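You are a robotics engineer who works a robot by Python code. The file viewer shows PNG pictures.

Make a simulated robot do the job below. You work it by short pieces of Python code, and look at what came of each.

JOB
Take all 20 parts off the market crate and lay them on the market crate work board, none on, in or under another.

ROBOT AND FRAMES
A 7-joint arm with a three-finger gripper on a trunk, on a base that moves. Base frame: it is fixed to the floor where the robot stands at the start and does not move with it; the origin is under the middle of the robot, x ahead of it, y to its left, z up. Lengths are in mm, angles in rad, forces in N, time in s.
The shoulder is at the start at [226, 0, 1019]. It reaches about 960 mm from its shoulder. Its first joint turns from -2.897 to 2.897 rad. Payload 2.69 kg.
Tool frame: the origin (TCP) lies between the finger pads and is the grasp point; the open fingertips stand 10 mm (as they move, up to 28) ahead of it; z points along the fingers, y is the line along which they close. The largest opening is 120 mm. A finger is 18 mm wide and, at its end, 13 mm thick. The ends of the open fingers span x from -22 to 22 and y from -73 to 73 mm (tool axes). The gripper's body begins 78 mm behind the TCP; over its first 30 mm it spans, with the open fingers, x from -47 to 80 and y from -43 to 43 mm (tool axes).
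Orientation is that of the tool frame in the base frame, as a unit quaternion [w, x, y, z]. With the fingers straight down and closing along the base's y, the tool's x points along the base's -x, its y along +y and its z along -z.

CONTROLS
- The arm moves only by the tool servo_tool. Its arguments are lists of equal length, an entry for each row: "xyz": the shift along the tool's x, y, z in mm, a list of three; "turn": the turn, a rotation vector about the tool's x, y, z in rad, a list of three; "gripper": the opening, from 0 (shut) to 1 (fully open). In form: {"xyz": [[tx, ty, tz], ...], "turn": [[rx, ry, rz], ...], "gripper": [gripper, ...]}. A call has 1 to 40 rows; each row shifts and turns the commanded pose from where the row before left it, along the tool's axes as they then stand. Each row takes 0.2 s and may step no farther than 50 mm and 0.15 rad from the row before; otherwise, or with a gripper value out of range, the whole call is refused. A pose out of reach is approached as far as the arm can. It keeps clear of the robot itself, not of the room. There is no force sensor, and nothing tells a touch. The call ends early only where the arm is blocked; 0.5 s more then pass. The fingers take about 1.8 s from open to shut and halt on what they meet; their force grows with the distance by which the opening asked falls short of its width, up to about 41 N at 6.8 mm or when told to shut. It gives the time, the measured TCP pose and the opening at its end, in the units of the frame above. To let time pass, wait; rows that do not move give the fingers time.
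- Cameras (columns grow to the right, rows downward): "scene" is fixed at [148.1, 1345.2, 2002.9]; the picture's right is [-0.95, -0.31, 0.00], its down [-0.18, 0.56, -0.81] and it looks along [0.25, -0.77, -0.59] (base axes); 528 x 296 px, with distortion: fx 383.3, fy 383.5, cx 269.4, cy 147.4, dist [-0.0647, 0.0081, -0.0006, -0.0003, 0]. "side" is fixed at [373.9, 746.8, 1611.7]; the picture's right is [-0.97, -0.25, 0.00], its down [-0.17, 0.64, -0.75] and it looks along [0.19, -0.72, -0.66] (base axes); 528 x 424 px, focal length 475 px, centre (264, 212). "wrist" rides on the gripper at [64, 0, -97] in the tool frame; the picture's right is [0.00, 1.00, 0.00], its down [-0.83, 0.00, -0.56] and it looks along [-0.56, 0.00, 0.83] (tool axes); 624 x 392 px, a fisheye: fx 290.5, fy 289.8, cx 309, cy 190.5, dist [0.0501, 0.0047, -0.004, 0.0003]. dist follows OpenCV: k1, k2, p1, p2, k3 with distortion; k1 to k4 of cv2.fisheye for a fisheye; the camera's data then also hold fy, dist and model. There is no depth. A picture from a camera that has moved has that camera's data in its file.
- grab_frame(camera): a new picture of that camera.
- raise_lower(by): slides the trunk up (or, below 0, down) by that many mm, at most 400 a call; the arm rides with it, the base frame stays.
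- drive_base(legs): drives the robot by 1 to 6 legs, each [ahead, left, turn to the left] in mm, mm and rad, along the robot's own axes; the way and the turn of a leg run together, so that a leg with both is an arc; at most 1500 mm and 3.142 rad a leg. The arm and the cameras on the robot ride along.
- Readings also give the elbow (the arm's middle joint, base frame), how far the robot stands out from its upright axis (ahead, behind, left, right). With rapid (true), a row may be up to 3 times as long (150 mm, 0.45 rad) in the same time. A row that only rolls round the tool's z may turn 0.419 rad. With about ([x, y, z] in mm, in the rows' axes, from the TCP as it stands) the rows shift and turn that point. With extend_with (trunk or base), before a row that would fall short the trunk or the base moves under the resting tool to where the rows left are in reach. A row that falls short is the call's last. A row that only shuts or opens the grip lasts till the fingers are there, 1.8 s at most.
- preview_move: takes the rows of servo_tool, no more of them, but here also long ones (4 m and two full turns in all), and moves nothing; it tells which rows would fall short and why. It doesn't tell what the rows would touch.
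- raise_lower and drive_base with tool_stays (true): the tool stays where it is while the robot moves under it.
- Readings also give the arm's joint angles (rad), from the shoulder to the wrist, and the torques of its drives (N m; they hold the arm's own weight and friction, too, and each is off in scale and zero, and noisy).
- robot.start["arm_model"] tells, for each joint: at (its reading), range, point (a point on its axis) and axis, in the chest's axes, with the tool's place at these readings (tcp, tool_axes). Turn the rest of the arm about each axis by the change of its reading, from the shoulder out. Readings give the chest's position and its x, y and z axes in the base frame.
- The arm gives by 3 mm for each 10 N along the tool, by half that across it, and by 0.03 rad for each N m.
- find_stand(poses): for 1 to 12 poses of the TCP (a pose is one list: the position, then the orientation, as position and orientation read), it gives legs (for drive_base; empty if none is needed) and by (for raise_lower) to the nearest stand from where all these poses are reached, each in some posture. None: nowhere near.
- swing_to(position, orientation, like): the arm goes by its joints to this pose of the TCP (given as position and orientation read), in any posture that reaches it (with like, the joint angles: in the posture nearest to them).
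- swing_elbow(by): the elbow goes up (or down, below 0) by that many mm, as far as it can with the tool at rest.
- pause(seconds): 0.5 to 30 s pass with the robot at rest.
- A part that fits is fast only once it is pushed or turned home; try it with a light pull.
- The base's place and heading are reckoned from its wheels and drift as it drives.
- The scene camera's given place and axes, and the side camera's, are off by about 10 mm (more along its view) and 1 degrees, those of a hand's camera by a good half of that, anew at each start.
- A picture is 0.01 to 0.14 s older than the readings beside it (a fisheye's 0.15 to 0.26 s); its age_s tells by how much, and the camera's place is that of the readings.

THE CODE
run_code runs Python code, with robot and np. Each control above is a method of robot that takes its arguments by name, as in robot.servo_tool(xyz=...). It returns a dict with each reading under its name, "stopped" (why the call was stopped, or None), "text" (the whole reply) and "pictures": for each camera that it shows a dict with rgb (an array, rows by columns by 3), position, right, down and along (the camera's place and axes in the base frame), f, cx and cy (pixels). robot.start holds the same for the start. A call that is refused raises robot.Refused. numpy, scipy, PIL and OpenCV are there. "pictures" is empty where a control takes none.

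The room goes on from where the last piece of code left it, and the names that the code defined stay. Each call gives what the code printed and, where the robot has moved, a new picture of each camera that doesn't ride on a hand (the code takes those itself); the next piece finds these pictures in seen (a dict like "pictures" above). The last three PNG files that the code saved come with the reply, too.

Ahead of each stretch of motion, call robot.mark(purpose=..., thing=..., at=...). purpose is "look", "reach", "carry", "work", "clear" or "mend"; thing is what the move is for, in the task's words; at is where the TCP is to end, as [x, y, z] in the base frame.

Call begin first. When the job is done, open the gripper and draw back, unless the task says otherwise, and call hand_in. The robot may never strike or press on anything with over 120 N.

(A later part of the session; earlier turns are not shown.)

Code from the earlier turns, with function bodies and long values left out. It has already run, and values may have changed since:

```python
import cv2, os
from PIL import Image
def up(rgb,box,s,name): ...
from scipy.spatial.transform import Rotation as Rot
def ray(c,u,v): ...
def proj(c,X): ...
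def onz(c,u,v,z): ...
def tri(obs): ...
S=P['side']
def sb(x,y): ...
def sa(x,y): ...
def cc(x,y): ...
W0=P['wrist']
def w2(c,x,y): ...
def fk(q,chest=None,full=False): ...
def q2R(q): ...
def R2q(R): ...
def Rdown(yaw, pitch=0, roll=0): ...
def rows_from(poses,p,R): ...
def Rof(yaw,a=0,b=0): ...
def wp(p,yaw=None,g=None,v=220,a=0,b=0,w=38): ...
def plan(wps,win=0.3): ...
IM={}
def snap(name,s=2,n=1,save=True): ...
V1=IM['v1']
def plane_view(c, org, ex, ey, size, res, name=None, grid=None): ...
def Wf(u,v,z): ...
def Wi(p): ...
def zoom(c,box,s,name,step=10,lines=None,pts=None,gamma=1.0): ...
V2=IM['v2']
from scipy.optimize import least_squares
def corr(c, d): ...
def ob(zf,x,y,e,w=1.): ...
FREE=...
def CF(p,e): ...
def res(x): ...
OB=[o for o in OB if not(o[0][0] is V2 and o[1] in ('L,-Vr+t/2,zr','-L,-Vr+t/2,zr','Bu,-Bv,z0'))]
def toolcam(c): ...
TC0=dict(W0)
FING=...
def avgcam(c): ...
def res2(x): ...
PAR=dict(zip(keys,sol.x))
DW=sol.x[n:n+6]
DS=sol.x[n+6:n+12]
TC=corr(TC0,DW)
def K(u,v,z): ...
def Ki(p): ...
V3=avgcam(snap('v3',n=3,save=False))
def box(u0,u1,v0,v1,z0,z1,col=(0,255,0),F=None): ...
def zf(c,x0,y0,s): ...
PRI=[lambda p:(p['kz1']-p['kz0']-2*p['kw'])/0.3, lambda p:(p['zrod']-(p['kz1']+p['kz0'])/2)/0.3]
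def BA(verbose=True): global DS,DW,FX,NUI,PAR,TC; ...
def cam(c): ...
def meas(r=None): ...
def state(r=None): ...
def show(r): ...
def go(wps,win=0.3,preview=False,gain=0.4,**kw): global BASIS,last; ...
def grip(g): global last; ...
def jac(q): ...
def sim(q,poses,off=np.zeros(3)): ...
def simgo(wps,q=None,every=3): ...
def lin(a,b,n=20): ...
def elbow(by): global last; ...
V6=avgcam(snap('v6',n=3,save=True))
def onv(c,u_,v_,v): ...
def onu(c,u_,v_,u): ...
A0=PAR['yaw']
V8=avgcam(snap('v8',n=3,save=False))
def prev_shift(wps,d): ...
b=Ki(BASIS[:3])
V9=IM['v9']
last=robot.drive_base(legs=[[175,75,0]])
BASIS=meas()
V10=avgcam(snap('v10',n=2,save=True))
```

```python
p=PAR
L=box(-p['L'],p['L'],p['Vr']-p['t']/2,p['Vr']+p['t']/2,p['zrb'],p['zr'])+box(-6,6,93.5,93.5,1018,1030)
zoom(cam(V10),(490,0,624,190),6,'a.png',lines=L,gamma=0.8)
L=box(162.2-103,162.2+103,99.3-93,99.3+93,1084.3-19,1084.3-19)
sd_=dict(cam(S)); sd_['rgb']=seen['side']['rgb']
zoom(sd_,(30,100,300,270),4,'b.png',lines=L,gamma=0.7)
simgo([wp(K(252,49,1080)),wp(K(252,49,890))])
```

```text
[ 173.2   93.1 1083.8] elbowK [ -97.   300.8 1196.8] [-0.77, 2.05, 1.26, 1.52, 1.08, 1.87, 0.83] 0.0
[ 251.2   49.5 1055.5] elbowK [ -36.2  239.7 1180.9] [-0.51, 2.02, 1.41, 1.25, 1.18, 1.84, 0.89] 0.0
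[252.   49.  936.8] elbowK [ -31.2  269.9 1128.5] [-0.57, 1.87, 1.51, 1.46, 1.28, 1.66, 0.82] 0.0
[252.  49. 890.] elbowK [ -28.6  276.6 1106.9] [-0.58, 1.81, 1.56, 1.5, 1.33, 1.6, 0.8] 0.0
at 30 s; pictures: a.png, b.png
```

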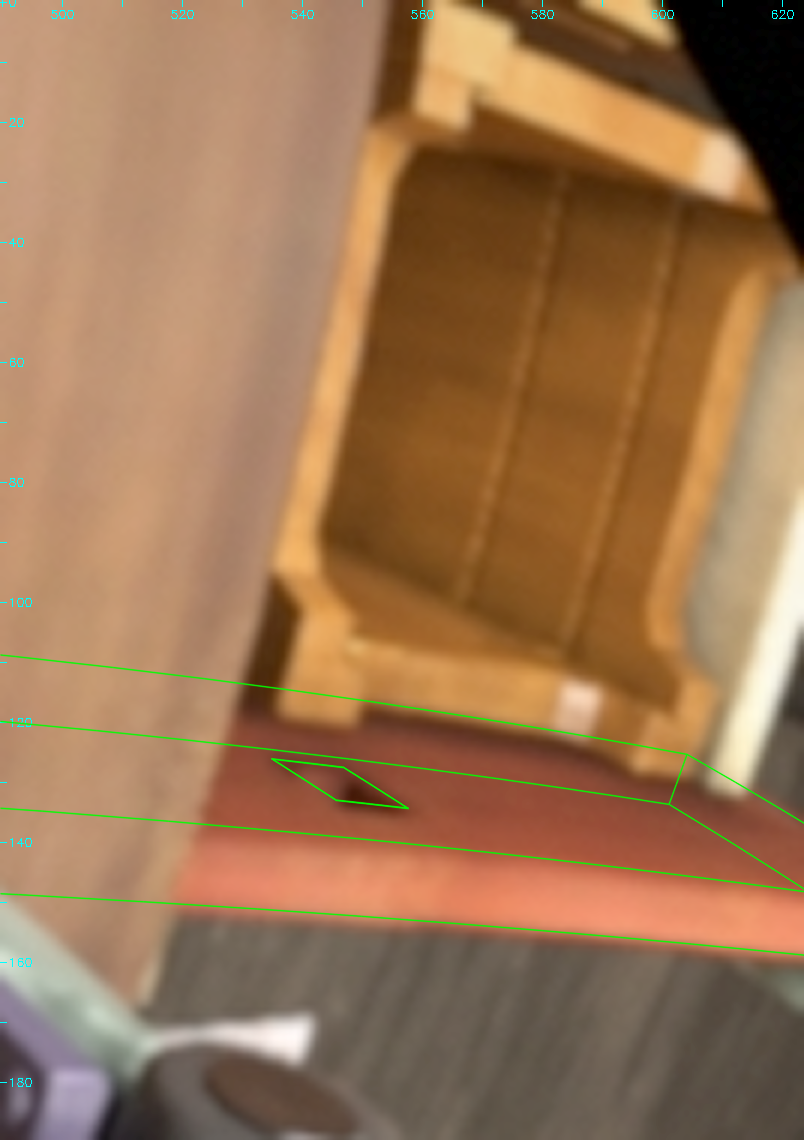

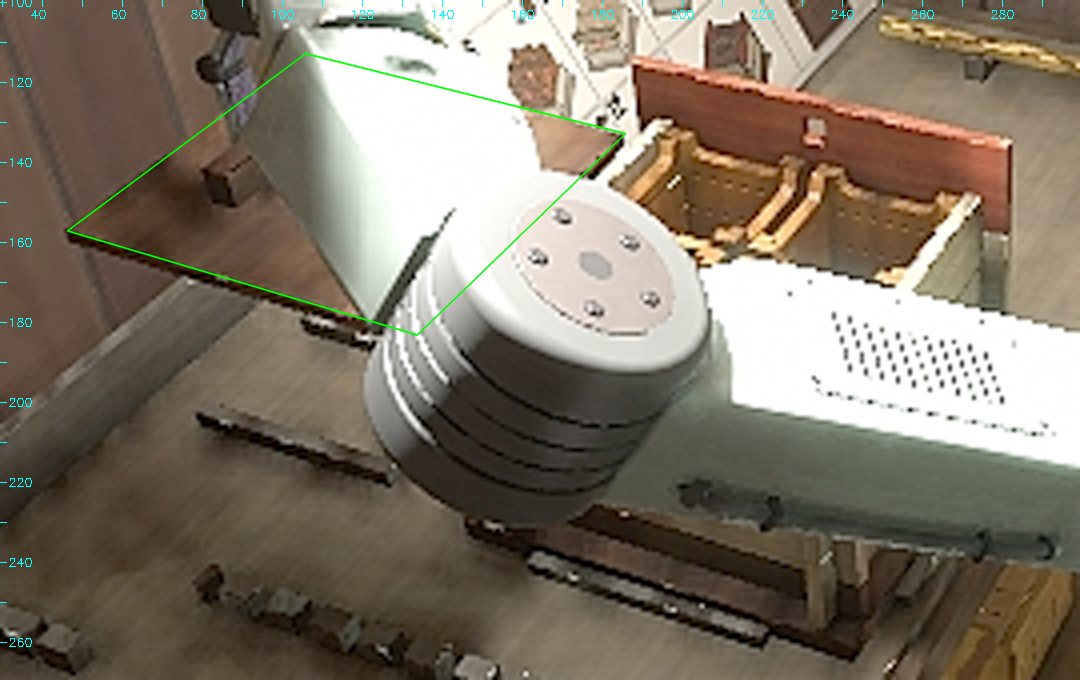

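```python
go([wp(K(254,50,1080),A0+90,v=180),wp(K(254,50,915),v=160),wp(K(254,50,890.5),v=45)])
c=avgcam(snap('v11',n=2,save=True))
```

```text
t 33.6 K [252.3  51.4 891.6] ypr [81.08, 0.01, 0.16] open 106.2 elbow [715.6, 237.6, 1111.0] q [-0.58, 1.81, 1.55, 1.5, 1.33, 1.61, 0.8] tq [0.78, 29.51, -14.67, -5.29, -0.1, -0.51, -0.03] chestz 1021.0 
   err [-1.68, 1.41, 1.1, -0.1, 0.01, 0.16]
at 34 s; pictures: scene, side, v11.png
```

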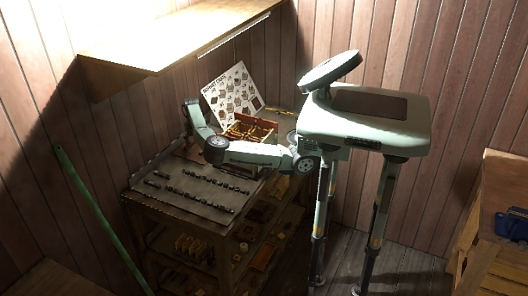

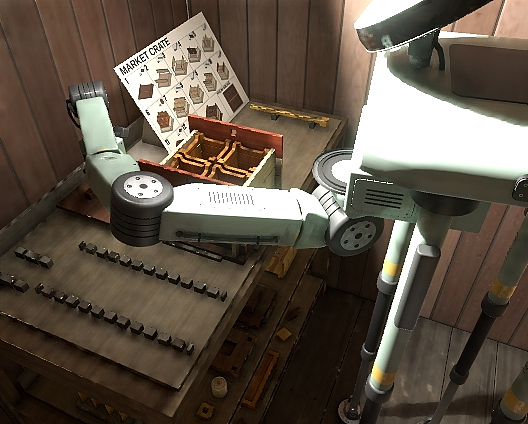

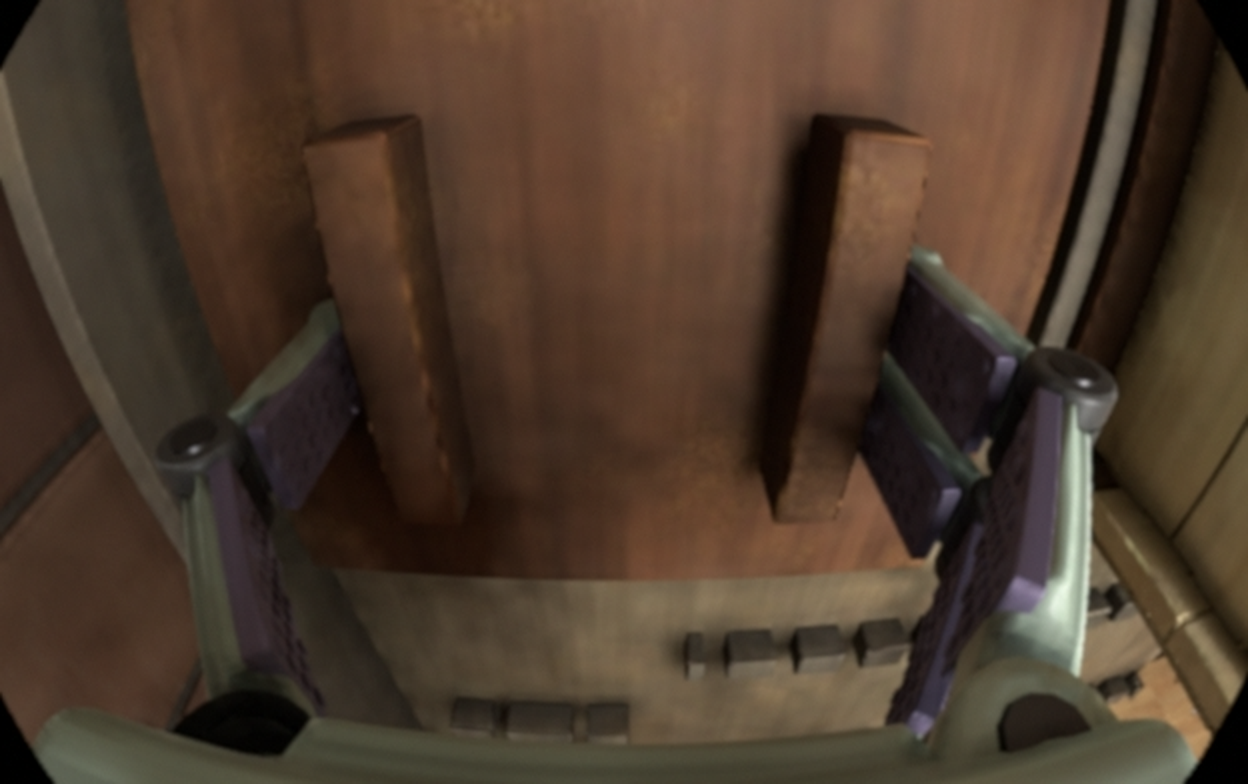

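```python
V11=IM['v11']
b=Ki(BASIS[:3])
go([wp(K(b[0],b[1],888),v=20)],win=0.1,gain=0.1)
robot.mark(purpose='clear',thing='lid of the market crate',at=K(b[0],b[1],930).tolist())
grip(120)
robot.mark(purpose='reach',thing='left red top board',at=K(0,98,1048).tolist())
go([wp(K(b[0],b[1],930),v=120),wp(K(235,90,1040),A0+90,90),wp(K(130,200,1090),A0+90,50)],win=0.4)
V12=avgcam(snap('v12',n=3,save=True))
zoom(V11,(215,295,465,380),5,'a.png',gamma=0.8)
```

```text
t 34.3 K [252.5  50.5 889.8] ypr [81.08, -0.06, 0.25] open 106.2 elbow [711.7, 233.1, 1104.9] q [-0.58, 1.81, 1.55, 1.5, 1.34, 1.61, 0.8] tq [0.55, 28.34, -13.31, -5.14, -0.2, -0.6, 0.02] chestz 1021.1 
   err [-0.87, -0.04, 1.8, -0.06, -0.06, 0.25]
t 35.1 K [252.9  50.5 888.5] ypr [80.92, -0.09, -0.07] open 119.7 elbow [712.2, 234.0, 1104.0] q [-0.58, 1.81, 1.56, 1.51, 1.34, 1.6, 0.8] tq [0.19, 28.38, -13.79, -4.06, -0.13, -0.63, -0.07] chestz 1021.0 
t 37.9 K [ 128.7  198.5 1090.1] ypr [81.24, 0.22, -0.26] open 50.4 elbow [585.7, 331.8, 1187.1] q [-1.05, 2.01, 1.16, 1.61, 1.08, 1.92, 0.99] tq [1.21, 23.38, -11.5, -7.37, -0.22, -0.49, -0.12] chestz 1021.0 
   err [-1.3, -1.51, 0.1, 0.06, 0.22, -0.26]
at 38 s; pictures: scene, side, v12.png, a.png
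```

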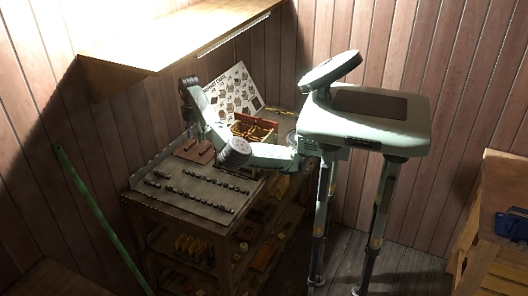

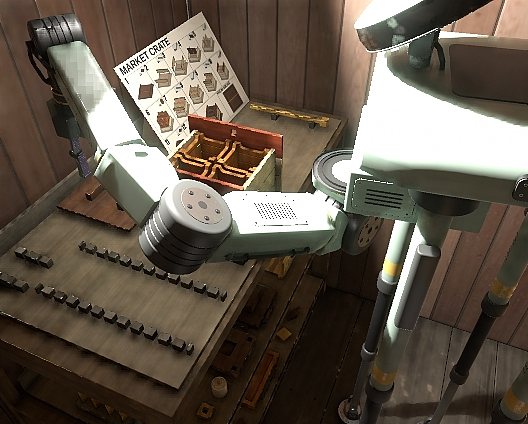

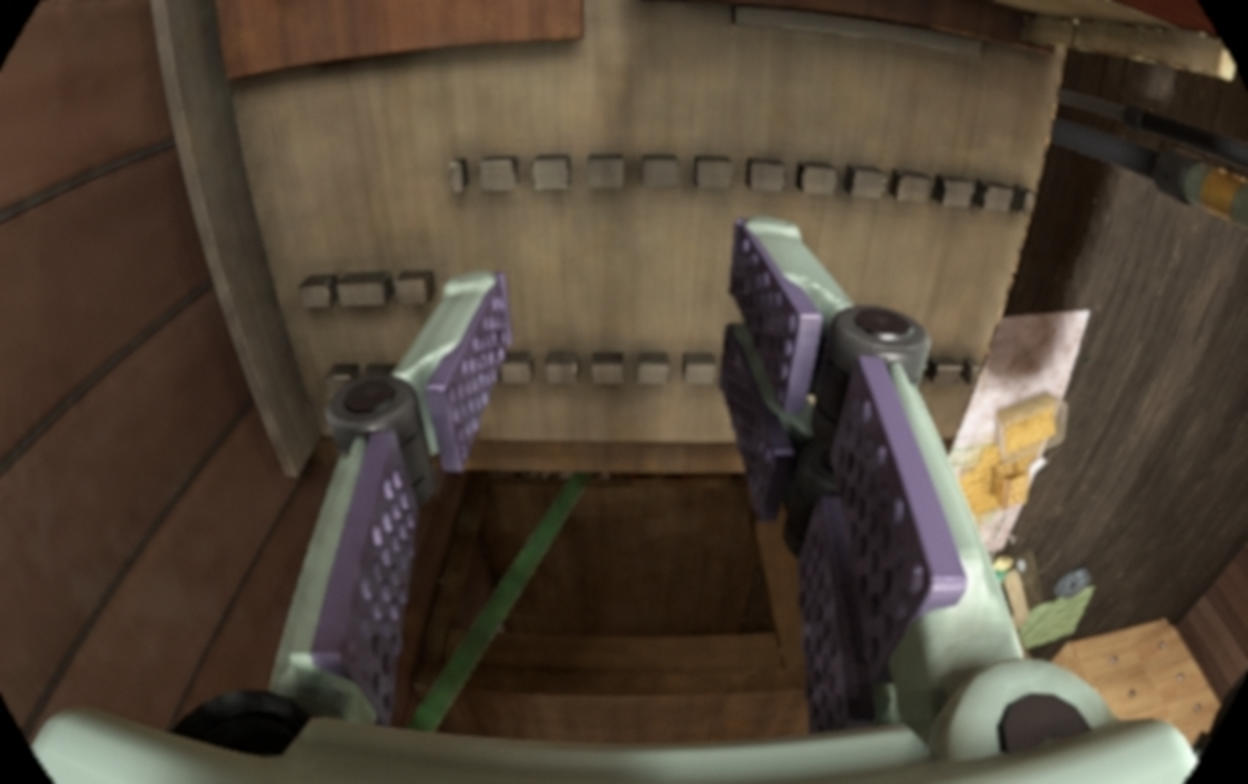

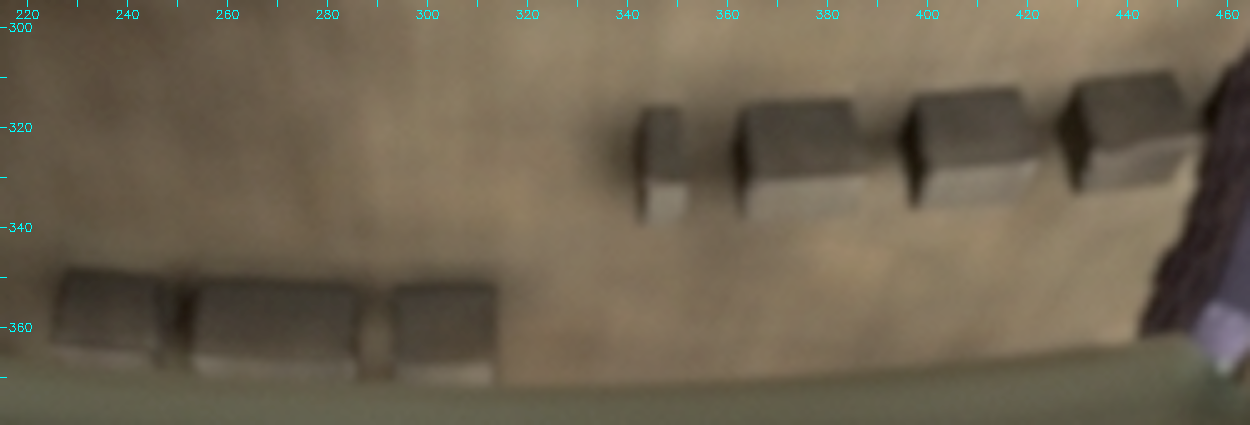

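```python
def rect(c,z,ub,vb,res,name=None,grid=None,F=None,gamma=0.8):
    F=F or K; o=F(0,0,z)
    c2=dict(c); c2['rgb']=(255*(c['rgb']/255.)**gamma).astype(np.uint8)
    return plane_view(c2,o,F(1,0,z)-o,F(0,1,z)-o,(*ub,*vb),res,name,grid)
za=zoom(V12,(140,70,380,210),5,'a.png',gamma=0.8)
im=np.vstack([rect(cam(V12),866,(-140,360),(195,235),0.36,grid=20),rect(cam(V11),866,(-140,360),(195,235),0.36,grid=20),rect(cam(V12),866,(-140,360),(270,400),0.36,grid=20),rect(cam(V11),866,(-140,360),(270,310),0.36,grid=20),rect(cam(V8),866,(-140,360),(325,400),0.36,grid=20)])
Image.fromarray(im).save('b.png')
zq=zf(V11,215,295,5)
for a,b_ in [((748,178),(505,82)),((865,176),(387,82))]:
    pass
```

```text
at 38 s; pictures: a.png, b.png
```

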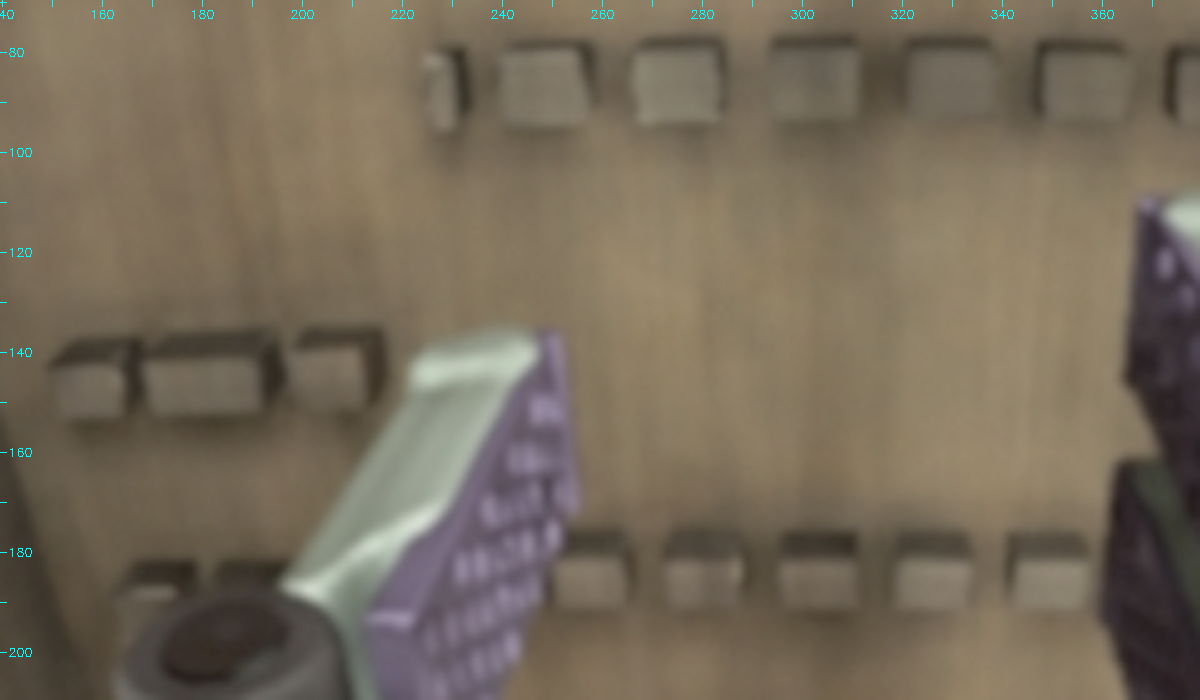

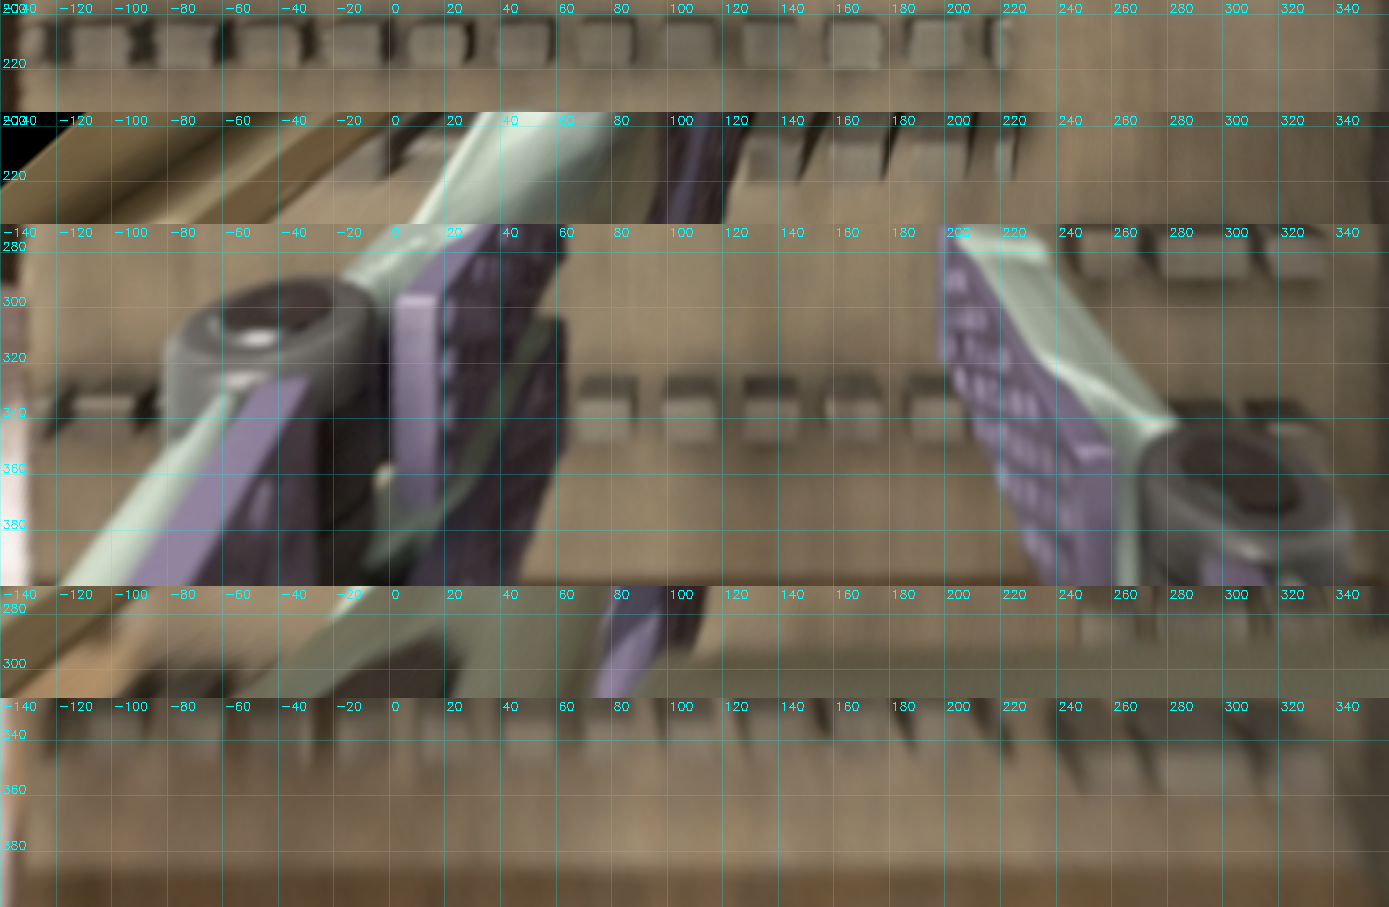

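```python
go([wp(K(0,98,1090),A0,34)])
V13=avgcam(snap('v13',n=3,save=False))
p=PAR
L=box(-p['L'],p['L'],p['Vr']-p['t']/2,p['Vr']+p['t']/2,p['zr'],p['zr'])+box(p['Ug']-p['t']/2,p['Ug']+p['t']/2,-p['Lg'],p['Lg'],p['zg'],p['zg'])+box(-p['L'],p['L'],-p['Vr']-p['t']/2,-p['Vr']+p['t']/2,p['zr'],p['zr'])
zoom(cam(V13),(0,0,624,392),2,'a.png',lines=L,gamma=0.8)
zoom(seen['side'],(150,110,295,215),8,'b.png',gamma=0.8)
```

```text
t 41.0 K [  -0.1   98.5 1090.4] ypr [-8.95, 0.11, -0.12] open 35.3 elbow [576.9, 354.8, 1172.6] q [-1.09, 1.94, 0.88, 2.04, 0.88, 1.95, 2.07] tq [0.49, 17.5, -9.26, -8.31, -0.22, -0.69, -0.1] chestz 1021.5 
   err [-0.08, 0.45, 0.4, -0.12, 0.11, -0.12]
at 41 s; pictures: scene, side, a.png, b.png
```

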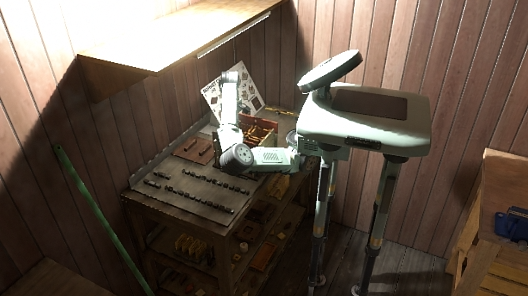

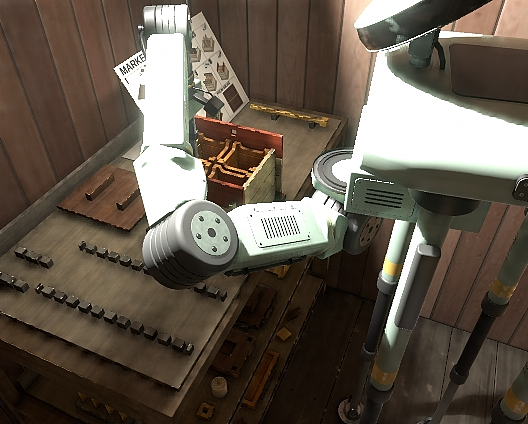

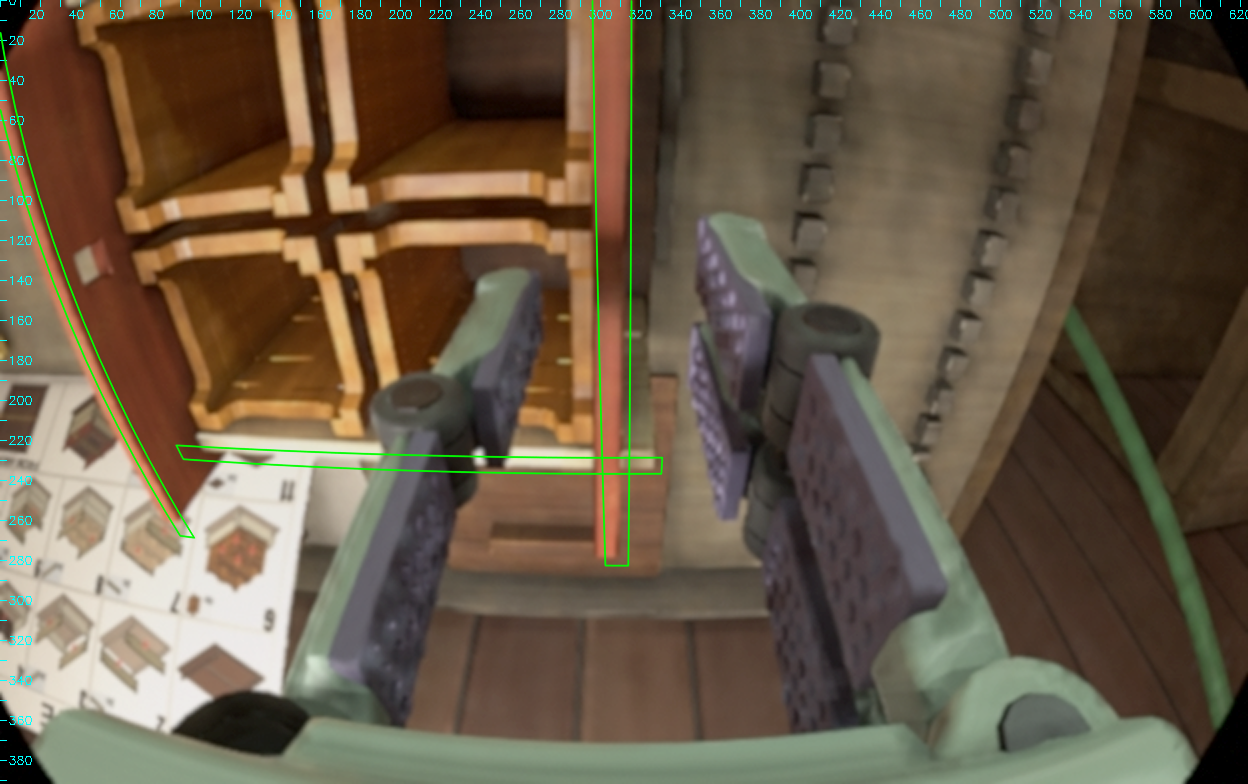

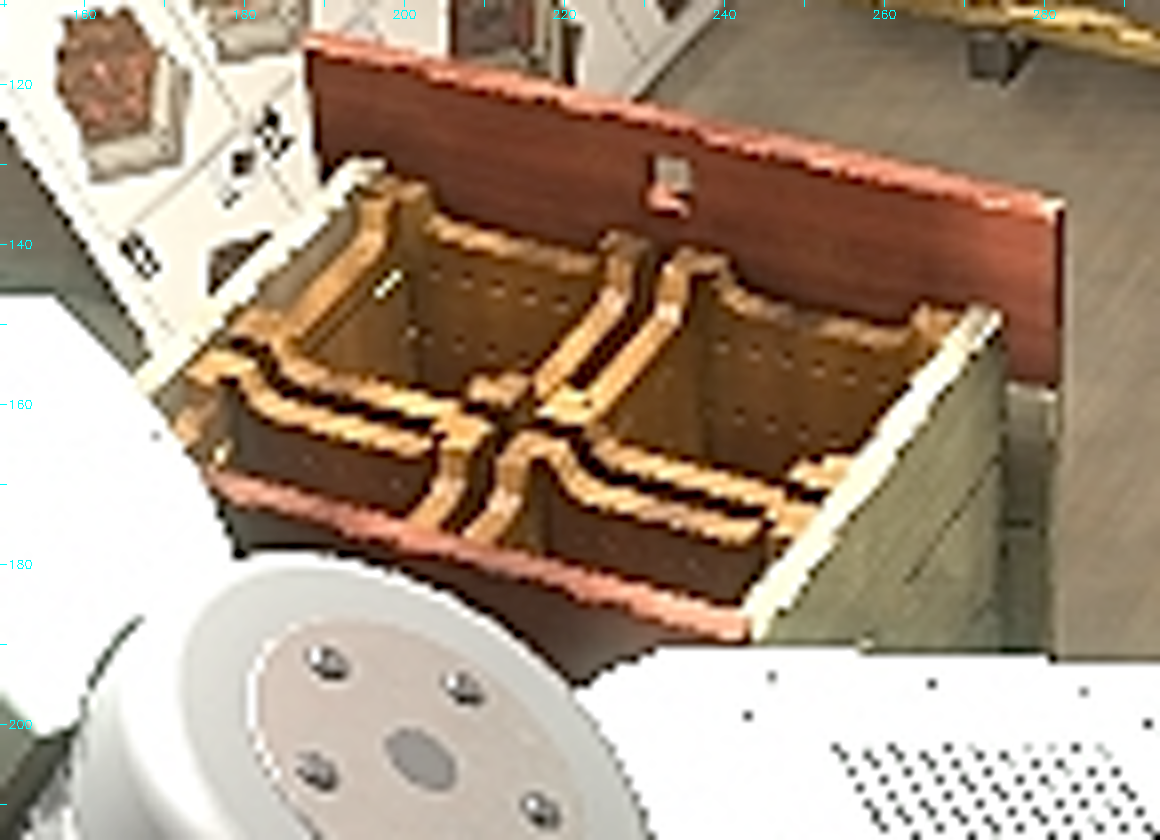

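```python
V13=avgcam(snap('v13',n=6,save=False))
z13=zoom(V13,(20,0,350,240),4,'a.png',gamma=0.7)
z13b=zoom(V13,(230,150,370,300),8,'b.png',gamma=0.7)
S13=dict(S); S13['rgb']=np.mean([robot.grab_frame(camera='side')['pictures']['side']['rgb'].astype(float) for i in range(6)],0).round().astype(np.uint8)
```

```text
at 41 s; pictures: a.png, b.png
```

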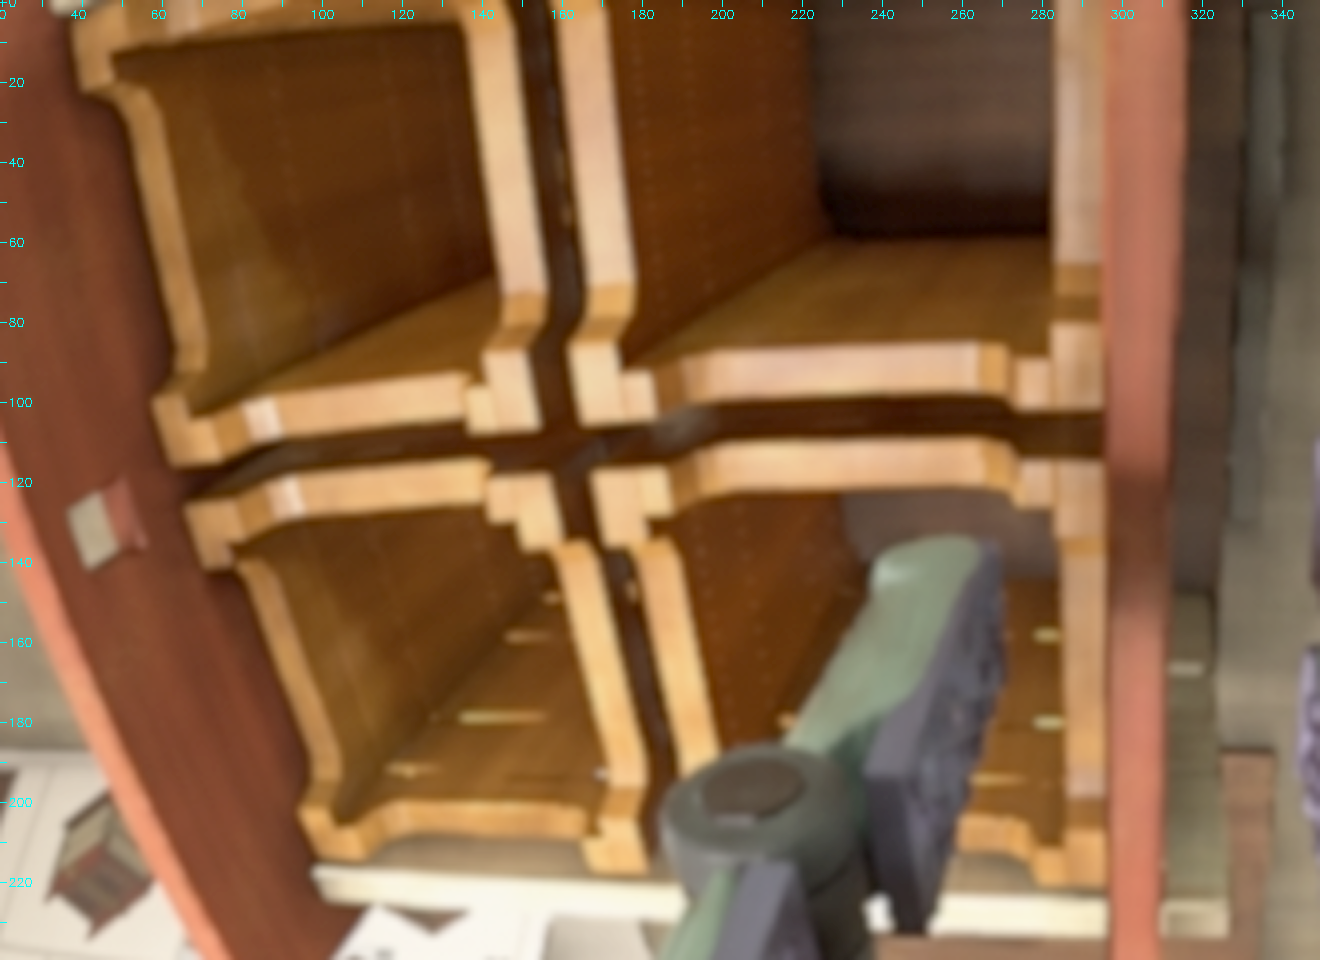

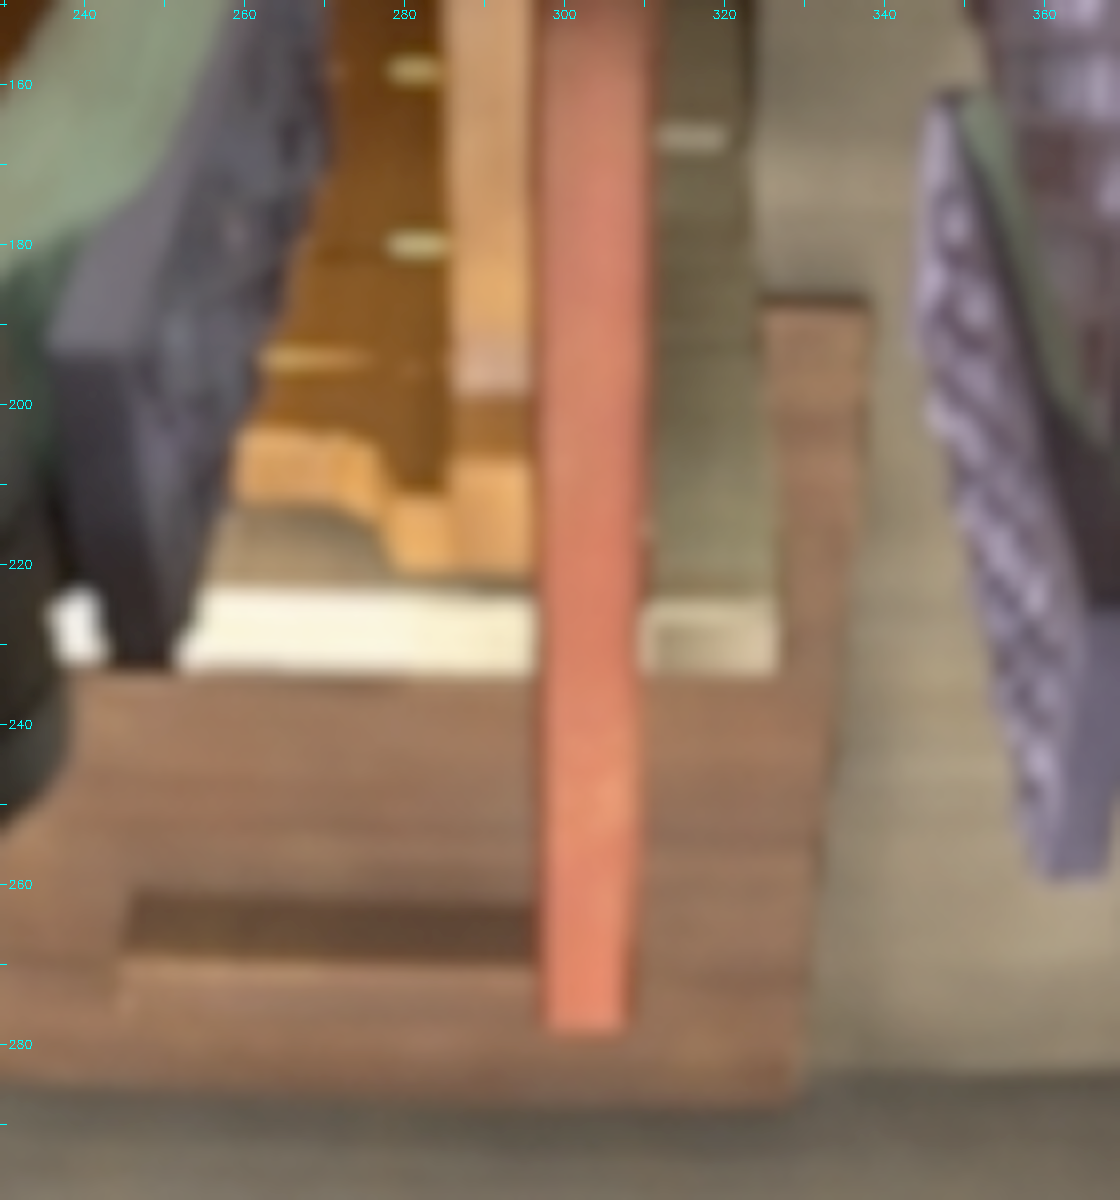

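```python
PRE=[W0,V1,V2,V3,V6,V8]
for c in PRE: c['pre']=True
def movecam(c,dr):
    Rz=Rot.from_euler('z',dr[2],degrees=True).as_matrix(); o=np.array([697,-43,0.])
    c2=dict(c); c2['position']=Rz@(c['position']-o)+o+[dr[0],dr[1],dr[3]]
    for k in ('right','down','along'): c2[k]=Rz@c[k]
    return c2
DR=np.zeros(4)
V11=avgcam(IM['v11']); V10=avgcam(IM['v10'])
PAR.update(gi=4,go=92,wt=8,zp=1003,zs=993,cu=47,cv=276,cd=65,bd=7.5,sw=11,zc=866,cy_=0,pit=30)
s13=zf(S,150,110,8); z10=zf(V10,490,0,6); z8=lambda x,y:w2(V8,x,y); z11=zf(V11,215,295,5); z12=zf(V12,140,70,5)
for x,y,e in [(541,431,'-gi,-gi,zp'),(583,427,'-gi,gi,zp'),(550,476,'gi,-gi,zp'),(591,469,'gi,gi,zp'),(175,466,'-gi,-go,zp'),(187,507,'gi,-go,zp'),(650,872,'go,-gi,zp'),(835,240,'-gi-wt,gi+wt,zb'),(620,372,'-gi-wt,gi+wt,zp'),(1052,357,'-gi-wt,go-wt,zp'),(490,385,'-gi-wt,-gi-wt,zp')]: ob(z13,x,y,e,0.5)
for x,y,e in [(778,598,'Ug-t/2,Lg,zg'),(778,676,'Ug+t/2,Lg,zg'),(543,1033,'L,Vr-t/2,zr'),(630,1033,'L,Vr+t/2,zr')]: ob(z13b,x,y,e,0.7)
ob(lambda x,y:w2(V13,x,y),173,531,'L,-Vr-t/2,zr',0.4)
for x,y,e in [(650,238,'gi,-go,zp'),(675,245,'-gi,-go,zp'),(400,172,'go,-go,zp')]: ob(s13,x,y,e,0.4)
for x,y,e in [(277,720,'-gi,go,zp'),(700,778,'-go,go,zp')]: ob(z10,x,y,e,0.4)
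for x,y,e in [(412,108,'hu+hw,-hl,zh'),(470,104,'hu-hw,-hl,zh'),(779,104,'-hu+hw,-hl,zh'),(838,108,'-hu-hw,-hl,zh'),(458,408,'hu+hw,hl,zh'),(796,407,'-hu-hw,hl,zh')]: ob(z8,x,y,e,0.3)
def combp(k,side,row,edge,z='zc'):
    # slot k (0..11), side +-1 (its +u or -u wall), row +-1, edge +-1 (v edge of the block)
    u='cu+(%g)*pit+(%g)*sw/2'%(k-5.5,side); v='(%d)*cd+(%d)*bd'%(row,edge)
    return '%s-cy_*(%s),cv+%s+cy_*(%g),%s'%(u,v,v,(k-5.5)*30,z)
for x,y,e in [(688,183,combp(11,1,-1,-1)),(748,179,combp(11,-1,-1,-1)),(866,176,combp(10,1,-1,-1)),(922,168,combp(10,-1,-1,-1)),(1038,160,combp(9,1,-1,-1)),(748,219,combp(11,-1,-1,1)),(920,208,combp(10,-1,-1,1)),(740,102,combp(11,-1,-1,-1,'z0')),(852,99,combp(10,1,-1,-1,'z0')),(912,92,combp(10,-1,-1,-1,'z0')),(1020,88,combp(9,1,-1,-1,'z0'))]: ob(z11,x,y,e,0.7)
for x,y,e in [(632,50,combp(10,-1,-1,-1)),(722,50,combp(9,1,-1,-1)),(637,124,combp(10,-1,-1,1)),(724,122,combp(9,1,-1,1)),(770,48,combp(9,-1,-1,-1)),(860,48,combp(8,1,-1,-1)),(907,50,combp(8,-1,-1,-1)),(1043,52,combp(7,-1,-1,-1)),(780,560,combp(9,-1,1,-1)),(858,558,combp(8,1,1,-1)),(896,560,combp(8,-1,1,-1)),(972,560,combp(7,1,1,-1)),(1013,560,combp(7,-1,1,-1)),(1088,560,combp(6,1,1,-1)),(896,611,combp(8,-1,1,1)),(1088,611,combp(6,1,1,1))]: ob(z12,x,y,e,0.7)
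PRI.append(lambda p:(2*(p['hu']+p['hw'])-106.2)/0.7); PRI.append(lambda p:(p['pit']-30)/0.3)
def BA(verbose=True):
    global PAR,DW,DS,TC,FX,DR
    keys=list(PAR); n=len(keys)
    ims=[]
    for c in [o[0][0] for o in OB]+[o[0] for F in FREE for o in F]:
        if c.get('model')=='fisheye' and not any(c is k for k in ims): ims.append(c)
    m=len(ims)
    codes=[compile(e,'e','eval') for _,e,_ in OB]
    groups={}
    for i,o in enumerate(OB): groups.setdefault(id(o[0][0]),[]).append(i)
    UV=np.array([o[0][1:] for o in OB]); Wt=np.array([o[2] for o in OB])
    def f(x):
        p=dict(zip(keys,x)); dw=x[n:n+6]; ds=x[n+6:n+12]; dr=x[n+12:n+16]; nu=x[n+16:n+16+6*m].reshape(m,6); fx=x[n+16+6*m:].reshape(-1,3)
        cams={id(c):corr(movecam(c,dr) if c.get('pre') else c,dw+nu[i]) for i,c in enumerate(ims)}; cams[id(S)]=corr(S,ds)
        X=np.array([eval(cd,{},p) for cd in codes],float); a=np.radians(p['yaw'])
        X=np.stack([p['cx']+X[:,0]*np.cos(a)-X[:,1]*np.sin(a),p['cy']+X[:,0]*np.sin(a)+X[:,1]*np.cos(a),X[:,2]],1)
        r=np.zeros((len(OB),2))
        for k,ix in groups.items(): r[ix]=(proj(cams[k],X[ix])-UV[ix])*Wt[ix,None]/0.5
        out=[r.ravel()]
        for F,Xf in zip(FREE,fx):
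            for c,u,v in F: out.append((proj(cams[id(c)],Xf)[0]-[u,v])/0.7)
        t_=corr(TC0,dw); out.append(((proj(t_,[X for _,X in FING])-np.array([uv for uv,_ in FING]))/1.0).ravel())
        out+=[dw/[3,3,4,.4,.4,.4],ds/[8,8,14,.7,.7,.7],dr/[4,4,.6,.7],(nu/[.6,.6,.6,.15,.15,.15]).ravel(),[g(p) for g in PRI]]
        return np.concatenate(out)
    x0=np.r_[list(PAR.values()),DW,DS,DR,np.concatenate([c.get('nu',np.zeros(6)) for c in ims]),np.concatenate([tri(F)[0] for F in FREE])]
    sol=least_squares(f,x0,loss='soft_l1',f_scale=2,x_scale='jac',max_nfev=20)
    x=sol.x; sd=np.sqrt(np.diag(np.linalg.pinv(sol.jac.T@sol.jac)))
    PAR=dict(zip(keys,x[:n].tolist())); DW=x[n:n+6]; DS=x[n+6:n+12]; DR=x[n+12:n+16]; TC=corr(TC0,DW); FX=x[n+16+6*m:].reshape(-1,3)
    for i,c in enumerate(ims): c['nu']=x[n+16+6*i:n+22+6*i]
    r=f(x)
    if verbose:
        print({k:(round(v,3 if k=='cy_' else 1),round(s,1)) for k,v,s in zip(keys,x.tolist(),sd.tolist())})
        print('DW',np.round(DW,2).tolist(),'DS',np.round(DS,2).tolist(),'DR',np.round(DR,2).tolist(),'rms',np.sqrt(np.mean(r**2)))
        for c in ims: print('  nu',np.round(c['nu'],2).tolist())
        for i,o in enumerate(OB):
            if np.abs(r[2*i:2*i+2]).max()>3: print('  out',i,o[1],r[2*i:2*i+2]*0.5/o[2])
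        print(np.array([Ki(X) for X in FX]))
def cam(c): return corr(movecam(c,DR) if c.get('pre') else c,DW+c.get('nu',0) if c.get('model')=='fisheye' else DS)
import time; t0=time.time(); BA(); print(time.time()-t0)
c=cam(V13)
for nm,uv,uu in [('scallop outer top far wall',(480,835),PAR['go']),('scallop inner near',(850,345),-PAR['gi']-PAR['wt']),('scallop outer near',(850,397),-PAR['gi']),('scallop outer 2',(850,441),PAR['gi']),('sc',(850,490),PAR['gi']+PAR['wt'])]:
    print(nm,onu(c,*z13(*uv)[1:],uu))
print(onv(c,*z13(480,150)[1:],-PAR['gi']-PAR['wt']),onv(c,*z13(628,200)[1:],PAR['gi']+PAR['wt']),onv(c,*z13(140,220)[1:],-PAR['go']))
```

```text
code33:52: RuntimeWarning: invalid value encountered in sqrt
  x=sol.x; sd=np.sqrt(np.diag(np.linalg.pinv(sol.jac.T@sol.jac)))
{'cx': (692.1, 0.9), 'cy': (-44.4, 0.9), 'yaw': (-9.3, 0.2), 'L': (118.6, 0.4), 'Vr': (98.1, 0.4), 't': (8.8, 0.3), 'zr': (1041.1, 0.8), 'hu': (45.0, 0.2), 'hw': (7.5, 0.1), 'hl': (44.9, 0.2), 'zh': (1034.7, 0.8), 'zl': (1016.7, 0.8), 'Ug': (98.7, 0.4), 'Lg': (116.6, 0.5), 'zg': (1005.5, 0.9), 'Bu': (122.1, 0.5), 'Bv': (122.3, 0.7), 'zb': (859.8, 1.2), 'z0': (851.7, 1.2), 'kw': (11.3, 0.1), 'kv0': (-126.1, 0.8), 'kv1': (-104.4, 0.9), 'kz1': (1035.1, 1.2), 'kz0': (1013.0, 1.4), 'ku': (0.3, 0.2), 'zt0': (888.1, 1.4), 'zrb': (986.4, 1.1), 'tip': (126.1, 1.6), 'zrod': (1024.0, 1.3), 'gi': (4.2, 0.2), 'go': (93.3, 0.8), 'wt': (8.5, 0.4), 'zp': (1003.1, 1.1), 'zs': (847.2, nan), 'cu': (50.8, 1.7), 'cv': (279.1, 1.7), 'cd': (64.8, 0.4), 'bd': (7.7, 0.3), 'sw': (10.4, 0.3), 'zc': (866.3, 1.1), 'cy_': (0.009, 0.0), 'pit': (29.8, 0.2)}
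DW [0.9, 2.85, 6.02, 0.55, -0.27, 0.02] DS [-2.8, -1.62, 6.99, -0.2, 0.11, 0.21] DR [-4.77, -1.8, -0.57, 0.25] rms 0.8622575236085467
  nu [-0.79, 0.75, -0.03, 0.01, -0.11, 0.06]
  nu [-0.03, -0.77, -0.62, 0.1, 0.05, -0.05]
  nu [0.25, -0.52, -0.04, 0.23, -0.03, -0.03]
  nu [-0.05, 0.2, 0.35, -0.06, -0.04, 0.11]
  nu [0.27, 0.04, 0.2, -0.07, 0.1, -0.07]
  nu [0.08, -0.21, -0.06, 0.04, -0.0, -0.02]
  nu [0.05, 0.05, 0.1, -0.01, 0.0, 0.01]
  nu [0.2, -0.18, -0.12, 0.01, 0.03, -0.04]
  nu [-0.2, 0.2, 0.1, -0.07, -0.06, -0.03]
  nu [-0.17, 0.1, -0.11, -0.02, -0.04, -0.01]
  out 9 -hu+hw,-hl,zh [2.2 0.6]
[[-141.5 -535.5  850.3]
 [-152.3 -576.   839.7]
 [ 165.  -529.4  853.6]
 [  41.2 -472.9  851.6]
 [ 165.7 -107.2  855. ]
 [ -79.  -472.7  852.4]
 [ -78.2 -472.1  862.7]]
1.825244426727295
scallop outer top far wall [ 93.3 -54.6 990.2]
scallop inner near [-12.7  50.1 992.5]
scallop outer near [ -4.2  49.8 994.7]
scallop outer 2 [  4.2  48.6 993. ]
sc [ 12.7  48.1 994.5]
[-52.4 -12.7 993.4] [-40.1  12.7 990.4] [-53.7 -93.3 995.2]
at 41 s; pictures: none, as the robot has not moved
```

```python
from scipy.ndimage import gaussian_filter1d, map_coordinates
def sample(c,X):
    uv=proj(c,X.reshape(-1,3)); im=c['rgb'].astype(np.float32)
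    out=np.stack([map_coordinates(im[...,k],[uv[:,1],uv[:,0]],order=3,mode='nearest') for k in range(3)],-1)
    return out.reshape(*X.shape[:-1],3),uv.reshape(*X.shape[:-1],2)
def dirs(ang):
    a=np.radians(ang); return np.array([np.cos(a),np.sin(a),0]),np.array([-np.sin(a),np.cos(a),0])
def topline(c,p0,ang,segs,t=9.0,search=3.5,name=None,verbose=True,e=None,n=None):
    # centre line of a top face of width t through p0 along the heading ang; returns sideways offset at p0, turn (deg), width
    if e is None: e,n=dirs(ang)
    w=np.arange(-12,12.01,0.1); rows=[]
    for s0 in segs:
        s=np.arange(s0-4,s0+4.1,1.0)
        X=p0+s[:,None,None]*e+w[None,:,None]*n
        im,uv=sample(c,X)
        if uv[...,1].min()<1 or uv[...,1].max()>362: continue
        pr=im.mean(0); g=np.linalg.norm(gaussian_filter1d(pr,3,axis=0,order=1),axis=1)
        best=None
        for d in np.arange(-search,search,0.1):
            sc=np.sqrt(np.interp(d-t/2,w,g))+np.sqrt(np.interp(d+t/2,w,g))
            if best is None or sc>best[0]: best=(sc,d)
        ed=[]
        for sg in (-1,1):
            m=np.abs(w-(best[1]+sg*t/2))<1.1; ed.append(w[m][np.argmax(g[m])])
        rows.append((s0,(ed[0]+ed[1])/2,ed[1]-ed[0]))
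    rows=np.array(rows)
    sol=least_squares(lambda x:(x[0]+x[1]*rows[:,0]/100-rows[:,1])/0.15,[np.median(rows[:,1]),0],loss='cauchy')
    d,sl=sol.x; rs=rows[:,1]-d-sl*rows[:,0]/100
    if verbose: print('topline off %.2f turn %.2f width %.2f'%(d,np.degrees(sl/100),np.median(rows[:,2])),'res',np.round(rs,1).tolist())
    if name:
        s=np.arange(min(segs)-10,max(segs)+10,0.2); w2_=np.arange(-20,20,0.2)
        im,_=sample(c,p0+s[None,:,None]*e+w2_[:,None,None]*n); im=np.ascontiguousarray((255*(np.clip(im,0,255)/255)**0.75).astype(np.uint8))
        for s0,m,wd in rows:
            for sg in (-1,1): cv2.circle(im,(int((s0-s[0])/0.2),int((m+sg*wd/2+20)/0.2)),2,(0,255,0),-1)
        Image.fromarray(im).save(name)
    return d,np.degrees(sl/100),np.median(rows[:,2])
def rawcam(c):
    # camera placed by my own running estimate of the hand's pose
    R=Rof(*BASIS[3:6]); d=dict(c); d['position']=BASIS[:3]+R@TC['position']
    for k in ('right','down','along'): d[k]=R@TC[k]
    return d
A0=PAR['yaw']
c=rawcam(V13)
print(Ki(BASIS[:3]),BASIS[3:6].tolist())
r=topline(c,K(0,PAR['Vr'],PAR['zr']),A0,np.arange(-65,111,12),name='a.png')
r=topline(cam(V13),K(0,PAR['Vr'],PAR['zr']),A0,np.arange(-65,111,12))
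```

```text
[   3.9  100.1 1090.2] [-8.873145171299607, 0.042119879422448075, -0.04926981091889178]
topline off -0.80 turn -0.59 width 8.40 res [0.8, 0.6, 0.2, -0.1, 0.0, 0.5, -0.2, -0.2, -0.3, -0.4, -0.0, 0.7, 0.6, 0.1]
topline off 0.56 turn -0.38 width 8.35 res [0.7, 0.6, 0.2, -0.1, 0.0, 0.5, -0.2, -0.2, -0.2, -0.4, -0.0, 0.7, 0.5, 0.1]
at 41 s; pictures: a.png
```

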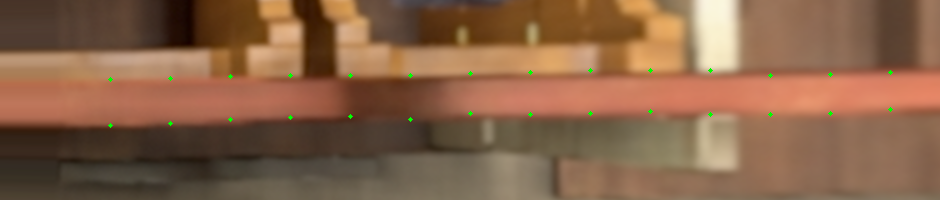

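```python
robot.mark(purpose='reach',thing='left red top board',at=K(0,97.3,1047).tolist())
go([wp(K(0,97.3,1075),A0-0.55,28,v=80),wp(K(0,97.3,1047),v=60,g=24)])
V14=avgcam(snap('v14',n=3,save=False))
def intool(c):
    d=dict(TC); d['rgb']=c['rgb']; return d
def toolline(c,z,segs,t=8.6,name=None,**kw):
    # top face of a slat in the tool's frame: y offset at the TCP, turn about tool z
    return topline(intool(c),np.array([0,0,z]),0,segs,t=t,name=name,**kw)
r=toolline(V14,BASIS[2]-PAR['zr'],np.arange(-110,66,10),name='b.png')
zoom(V14,(190,0,430,375),3,'a.png',gamma=0.8)
```

```text
t 42.3 K [  -0.2   96.6 1047.7] ypr [-9.76, 0.01, 0.11] open 24.1 elbow [577.0, 363.2, 1149.5] q [-1.1, 1.87, 0.93, 2.15, 0.93, 1.9, 2.05] tq [0.37, 16.95, -9.28, -8.08, -0.07, -0.53, -0.09] chestz 1021.5 
   err [-0.16, -0.69, 0.7, 0.07, 0.01, 0.11]
topline off 1.10 turn -1.10 width 8.10 res [-0.0, 0.1, 0.1, 0.1, -0.5, -0.1, -0.6, -0.5, -5.0, -0.3, -0.2, 0.4, 0.3, -0.2, 0.2, -0.0, 0.1, 0.0]
at 42 s; pictures: scene, side, b.png, a.png
```

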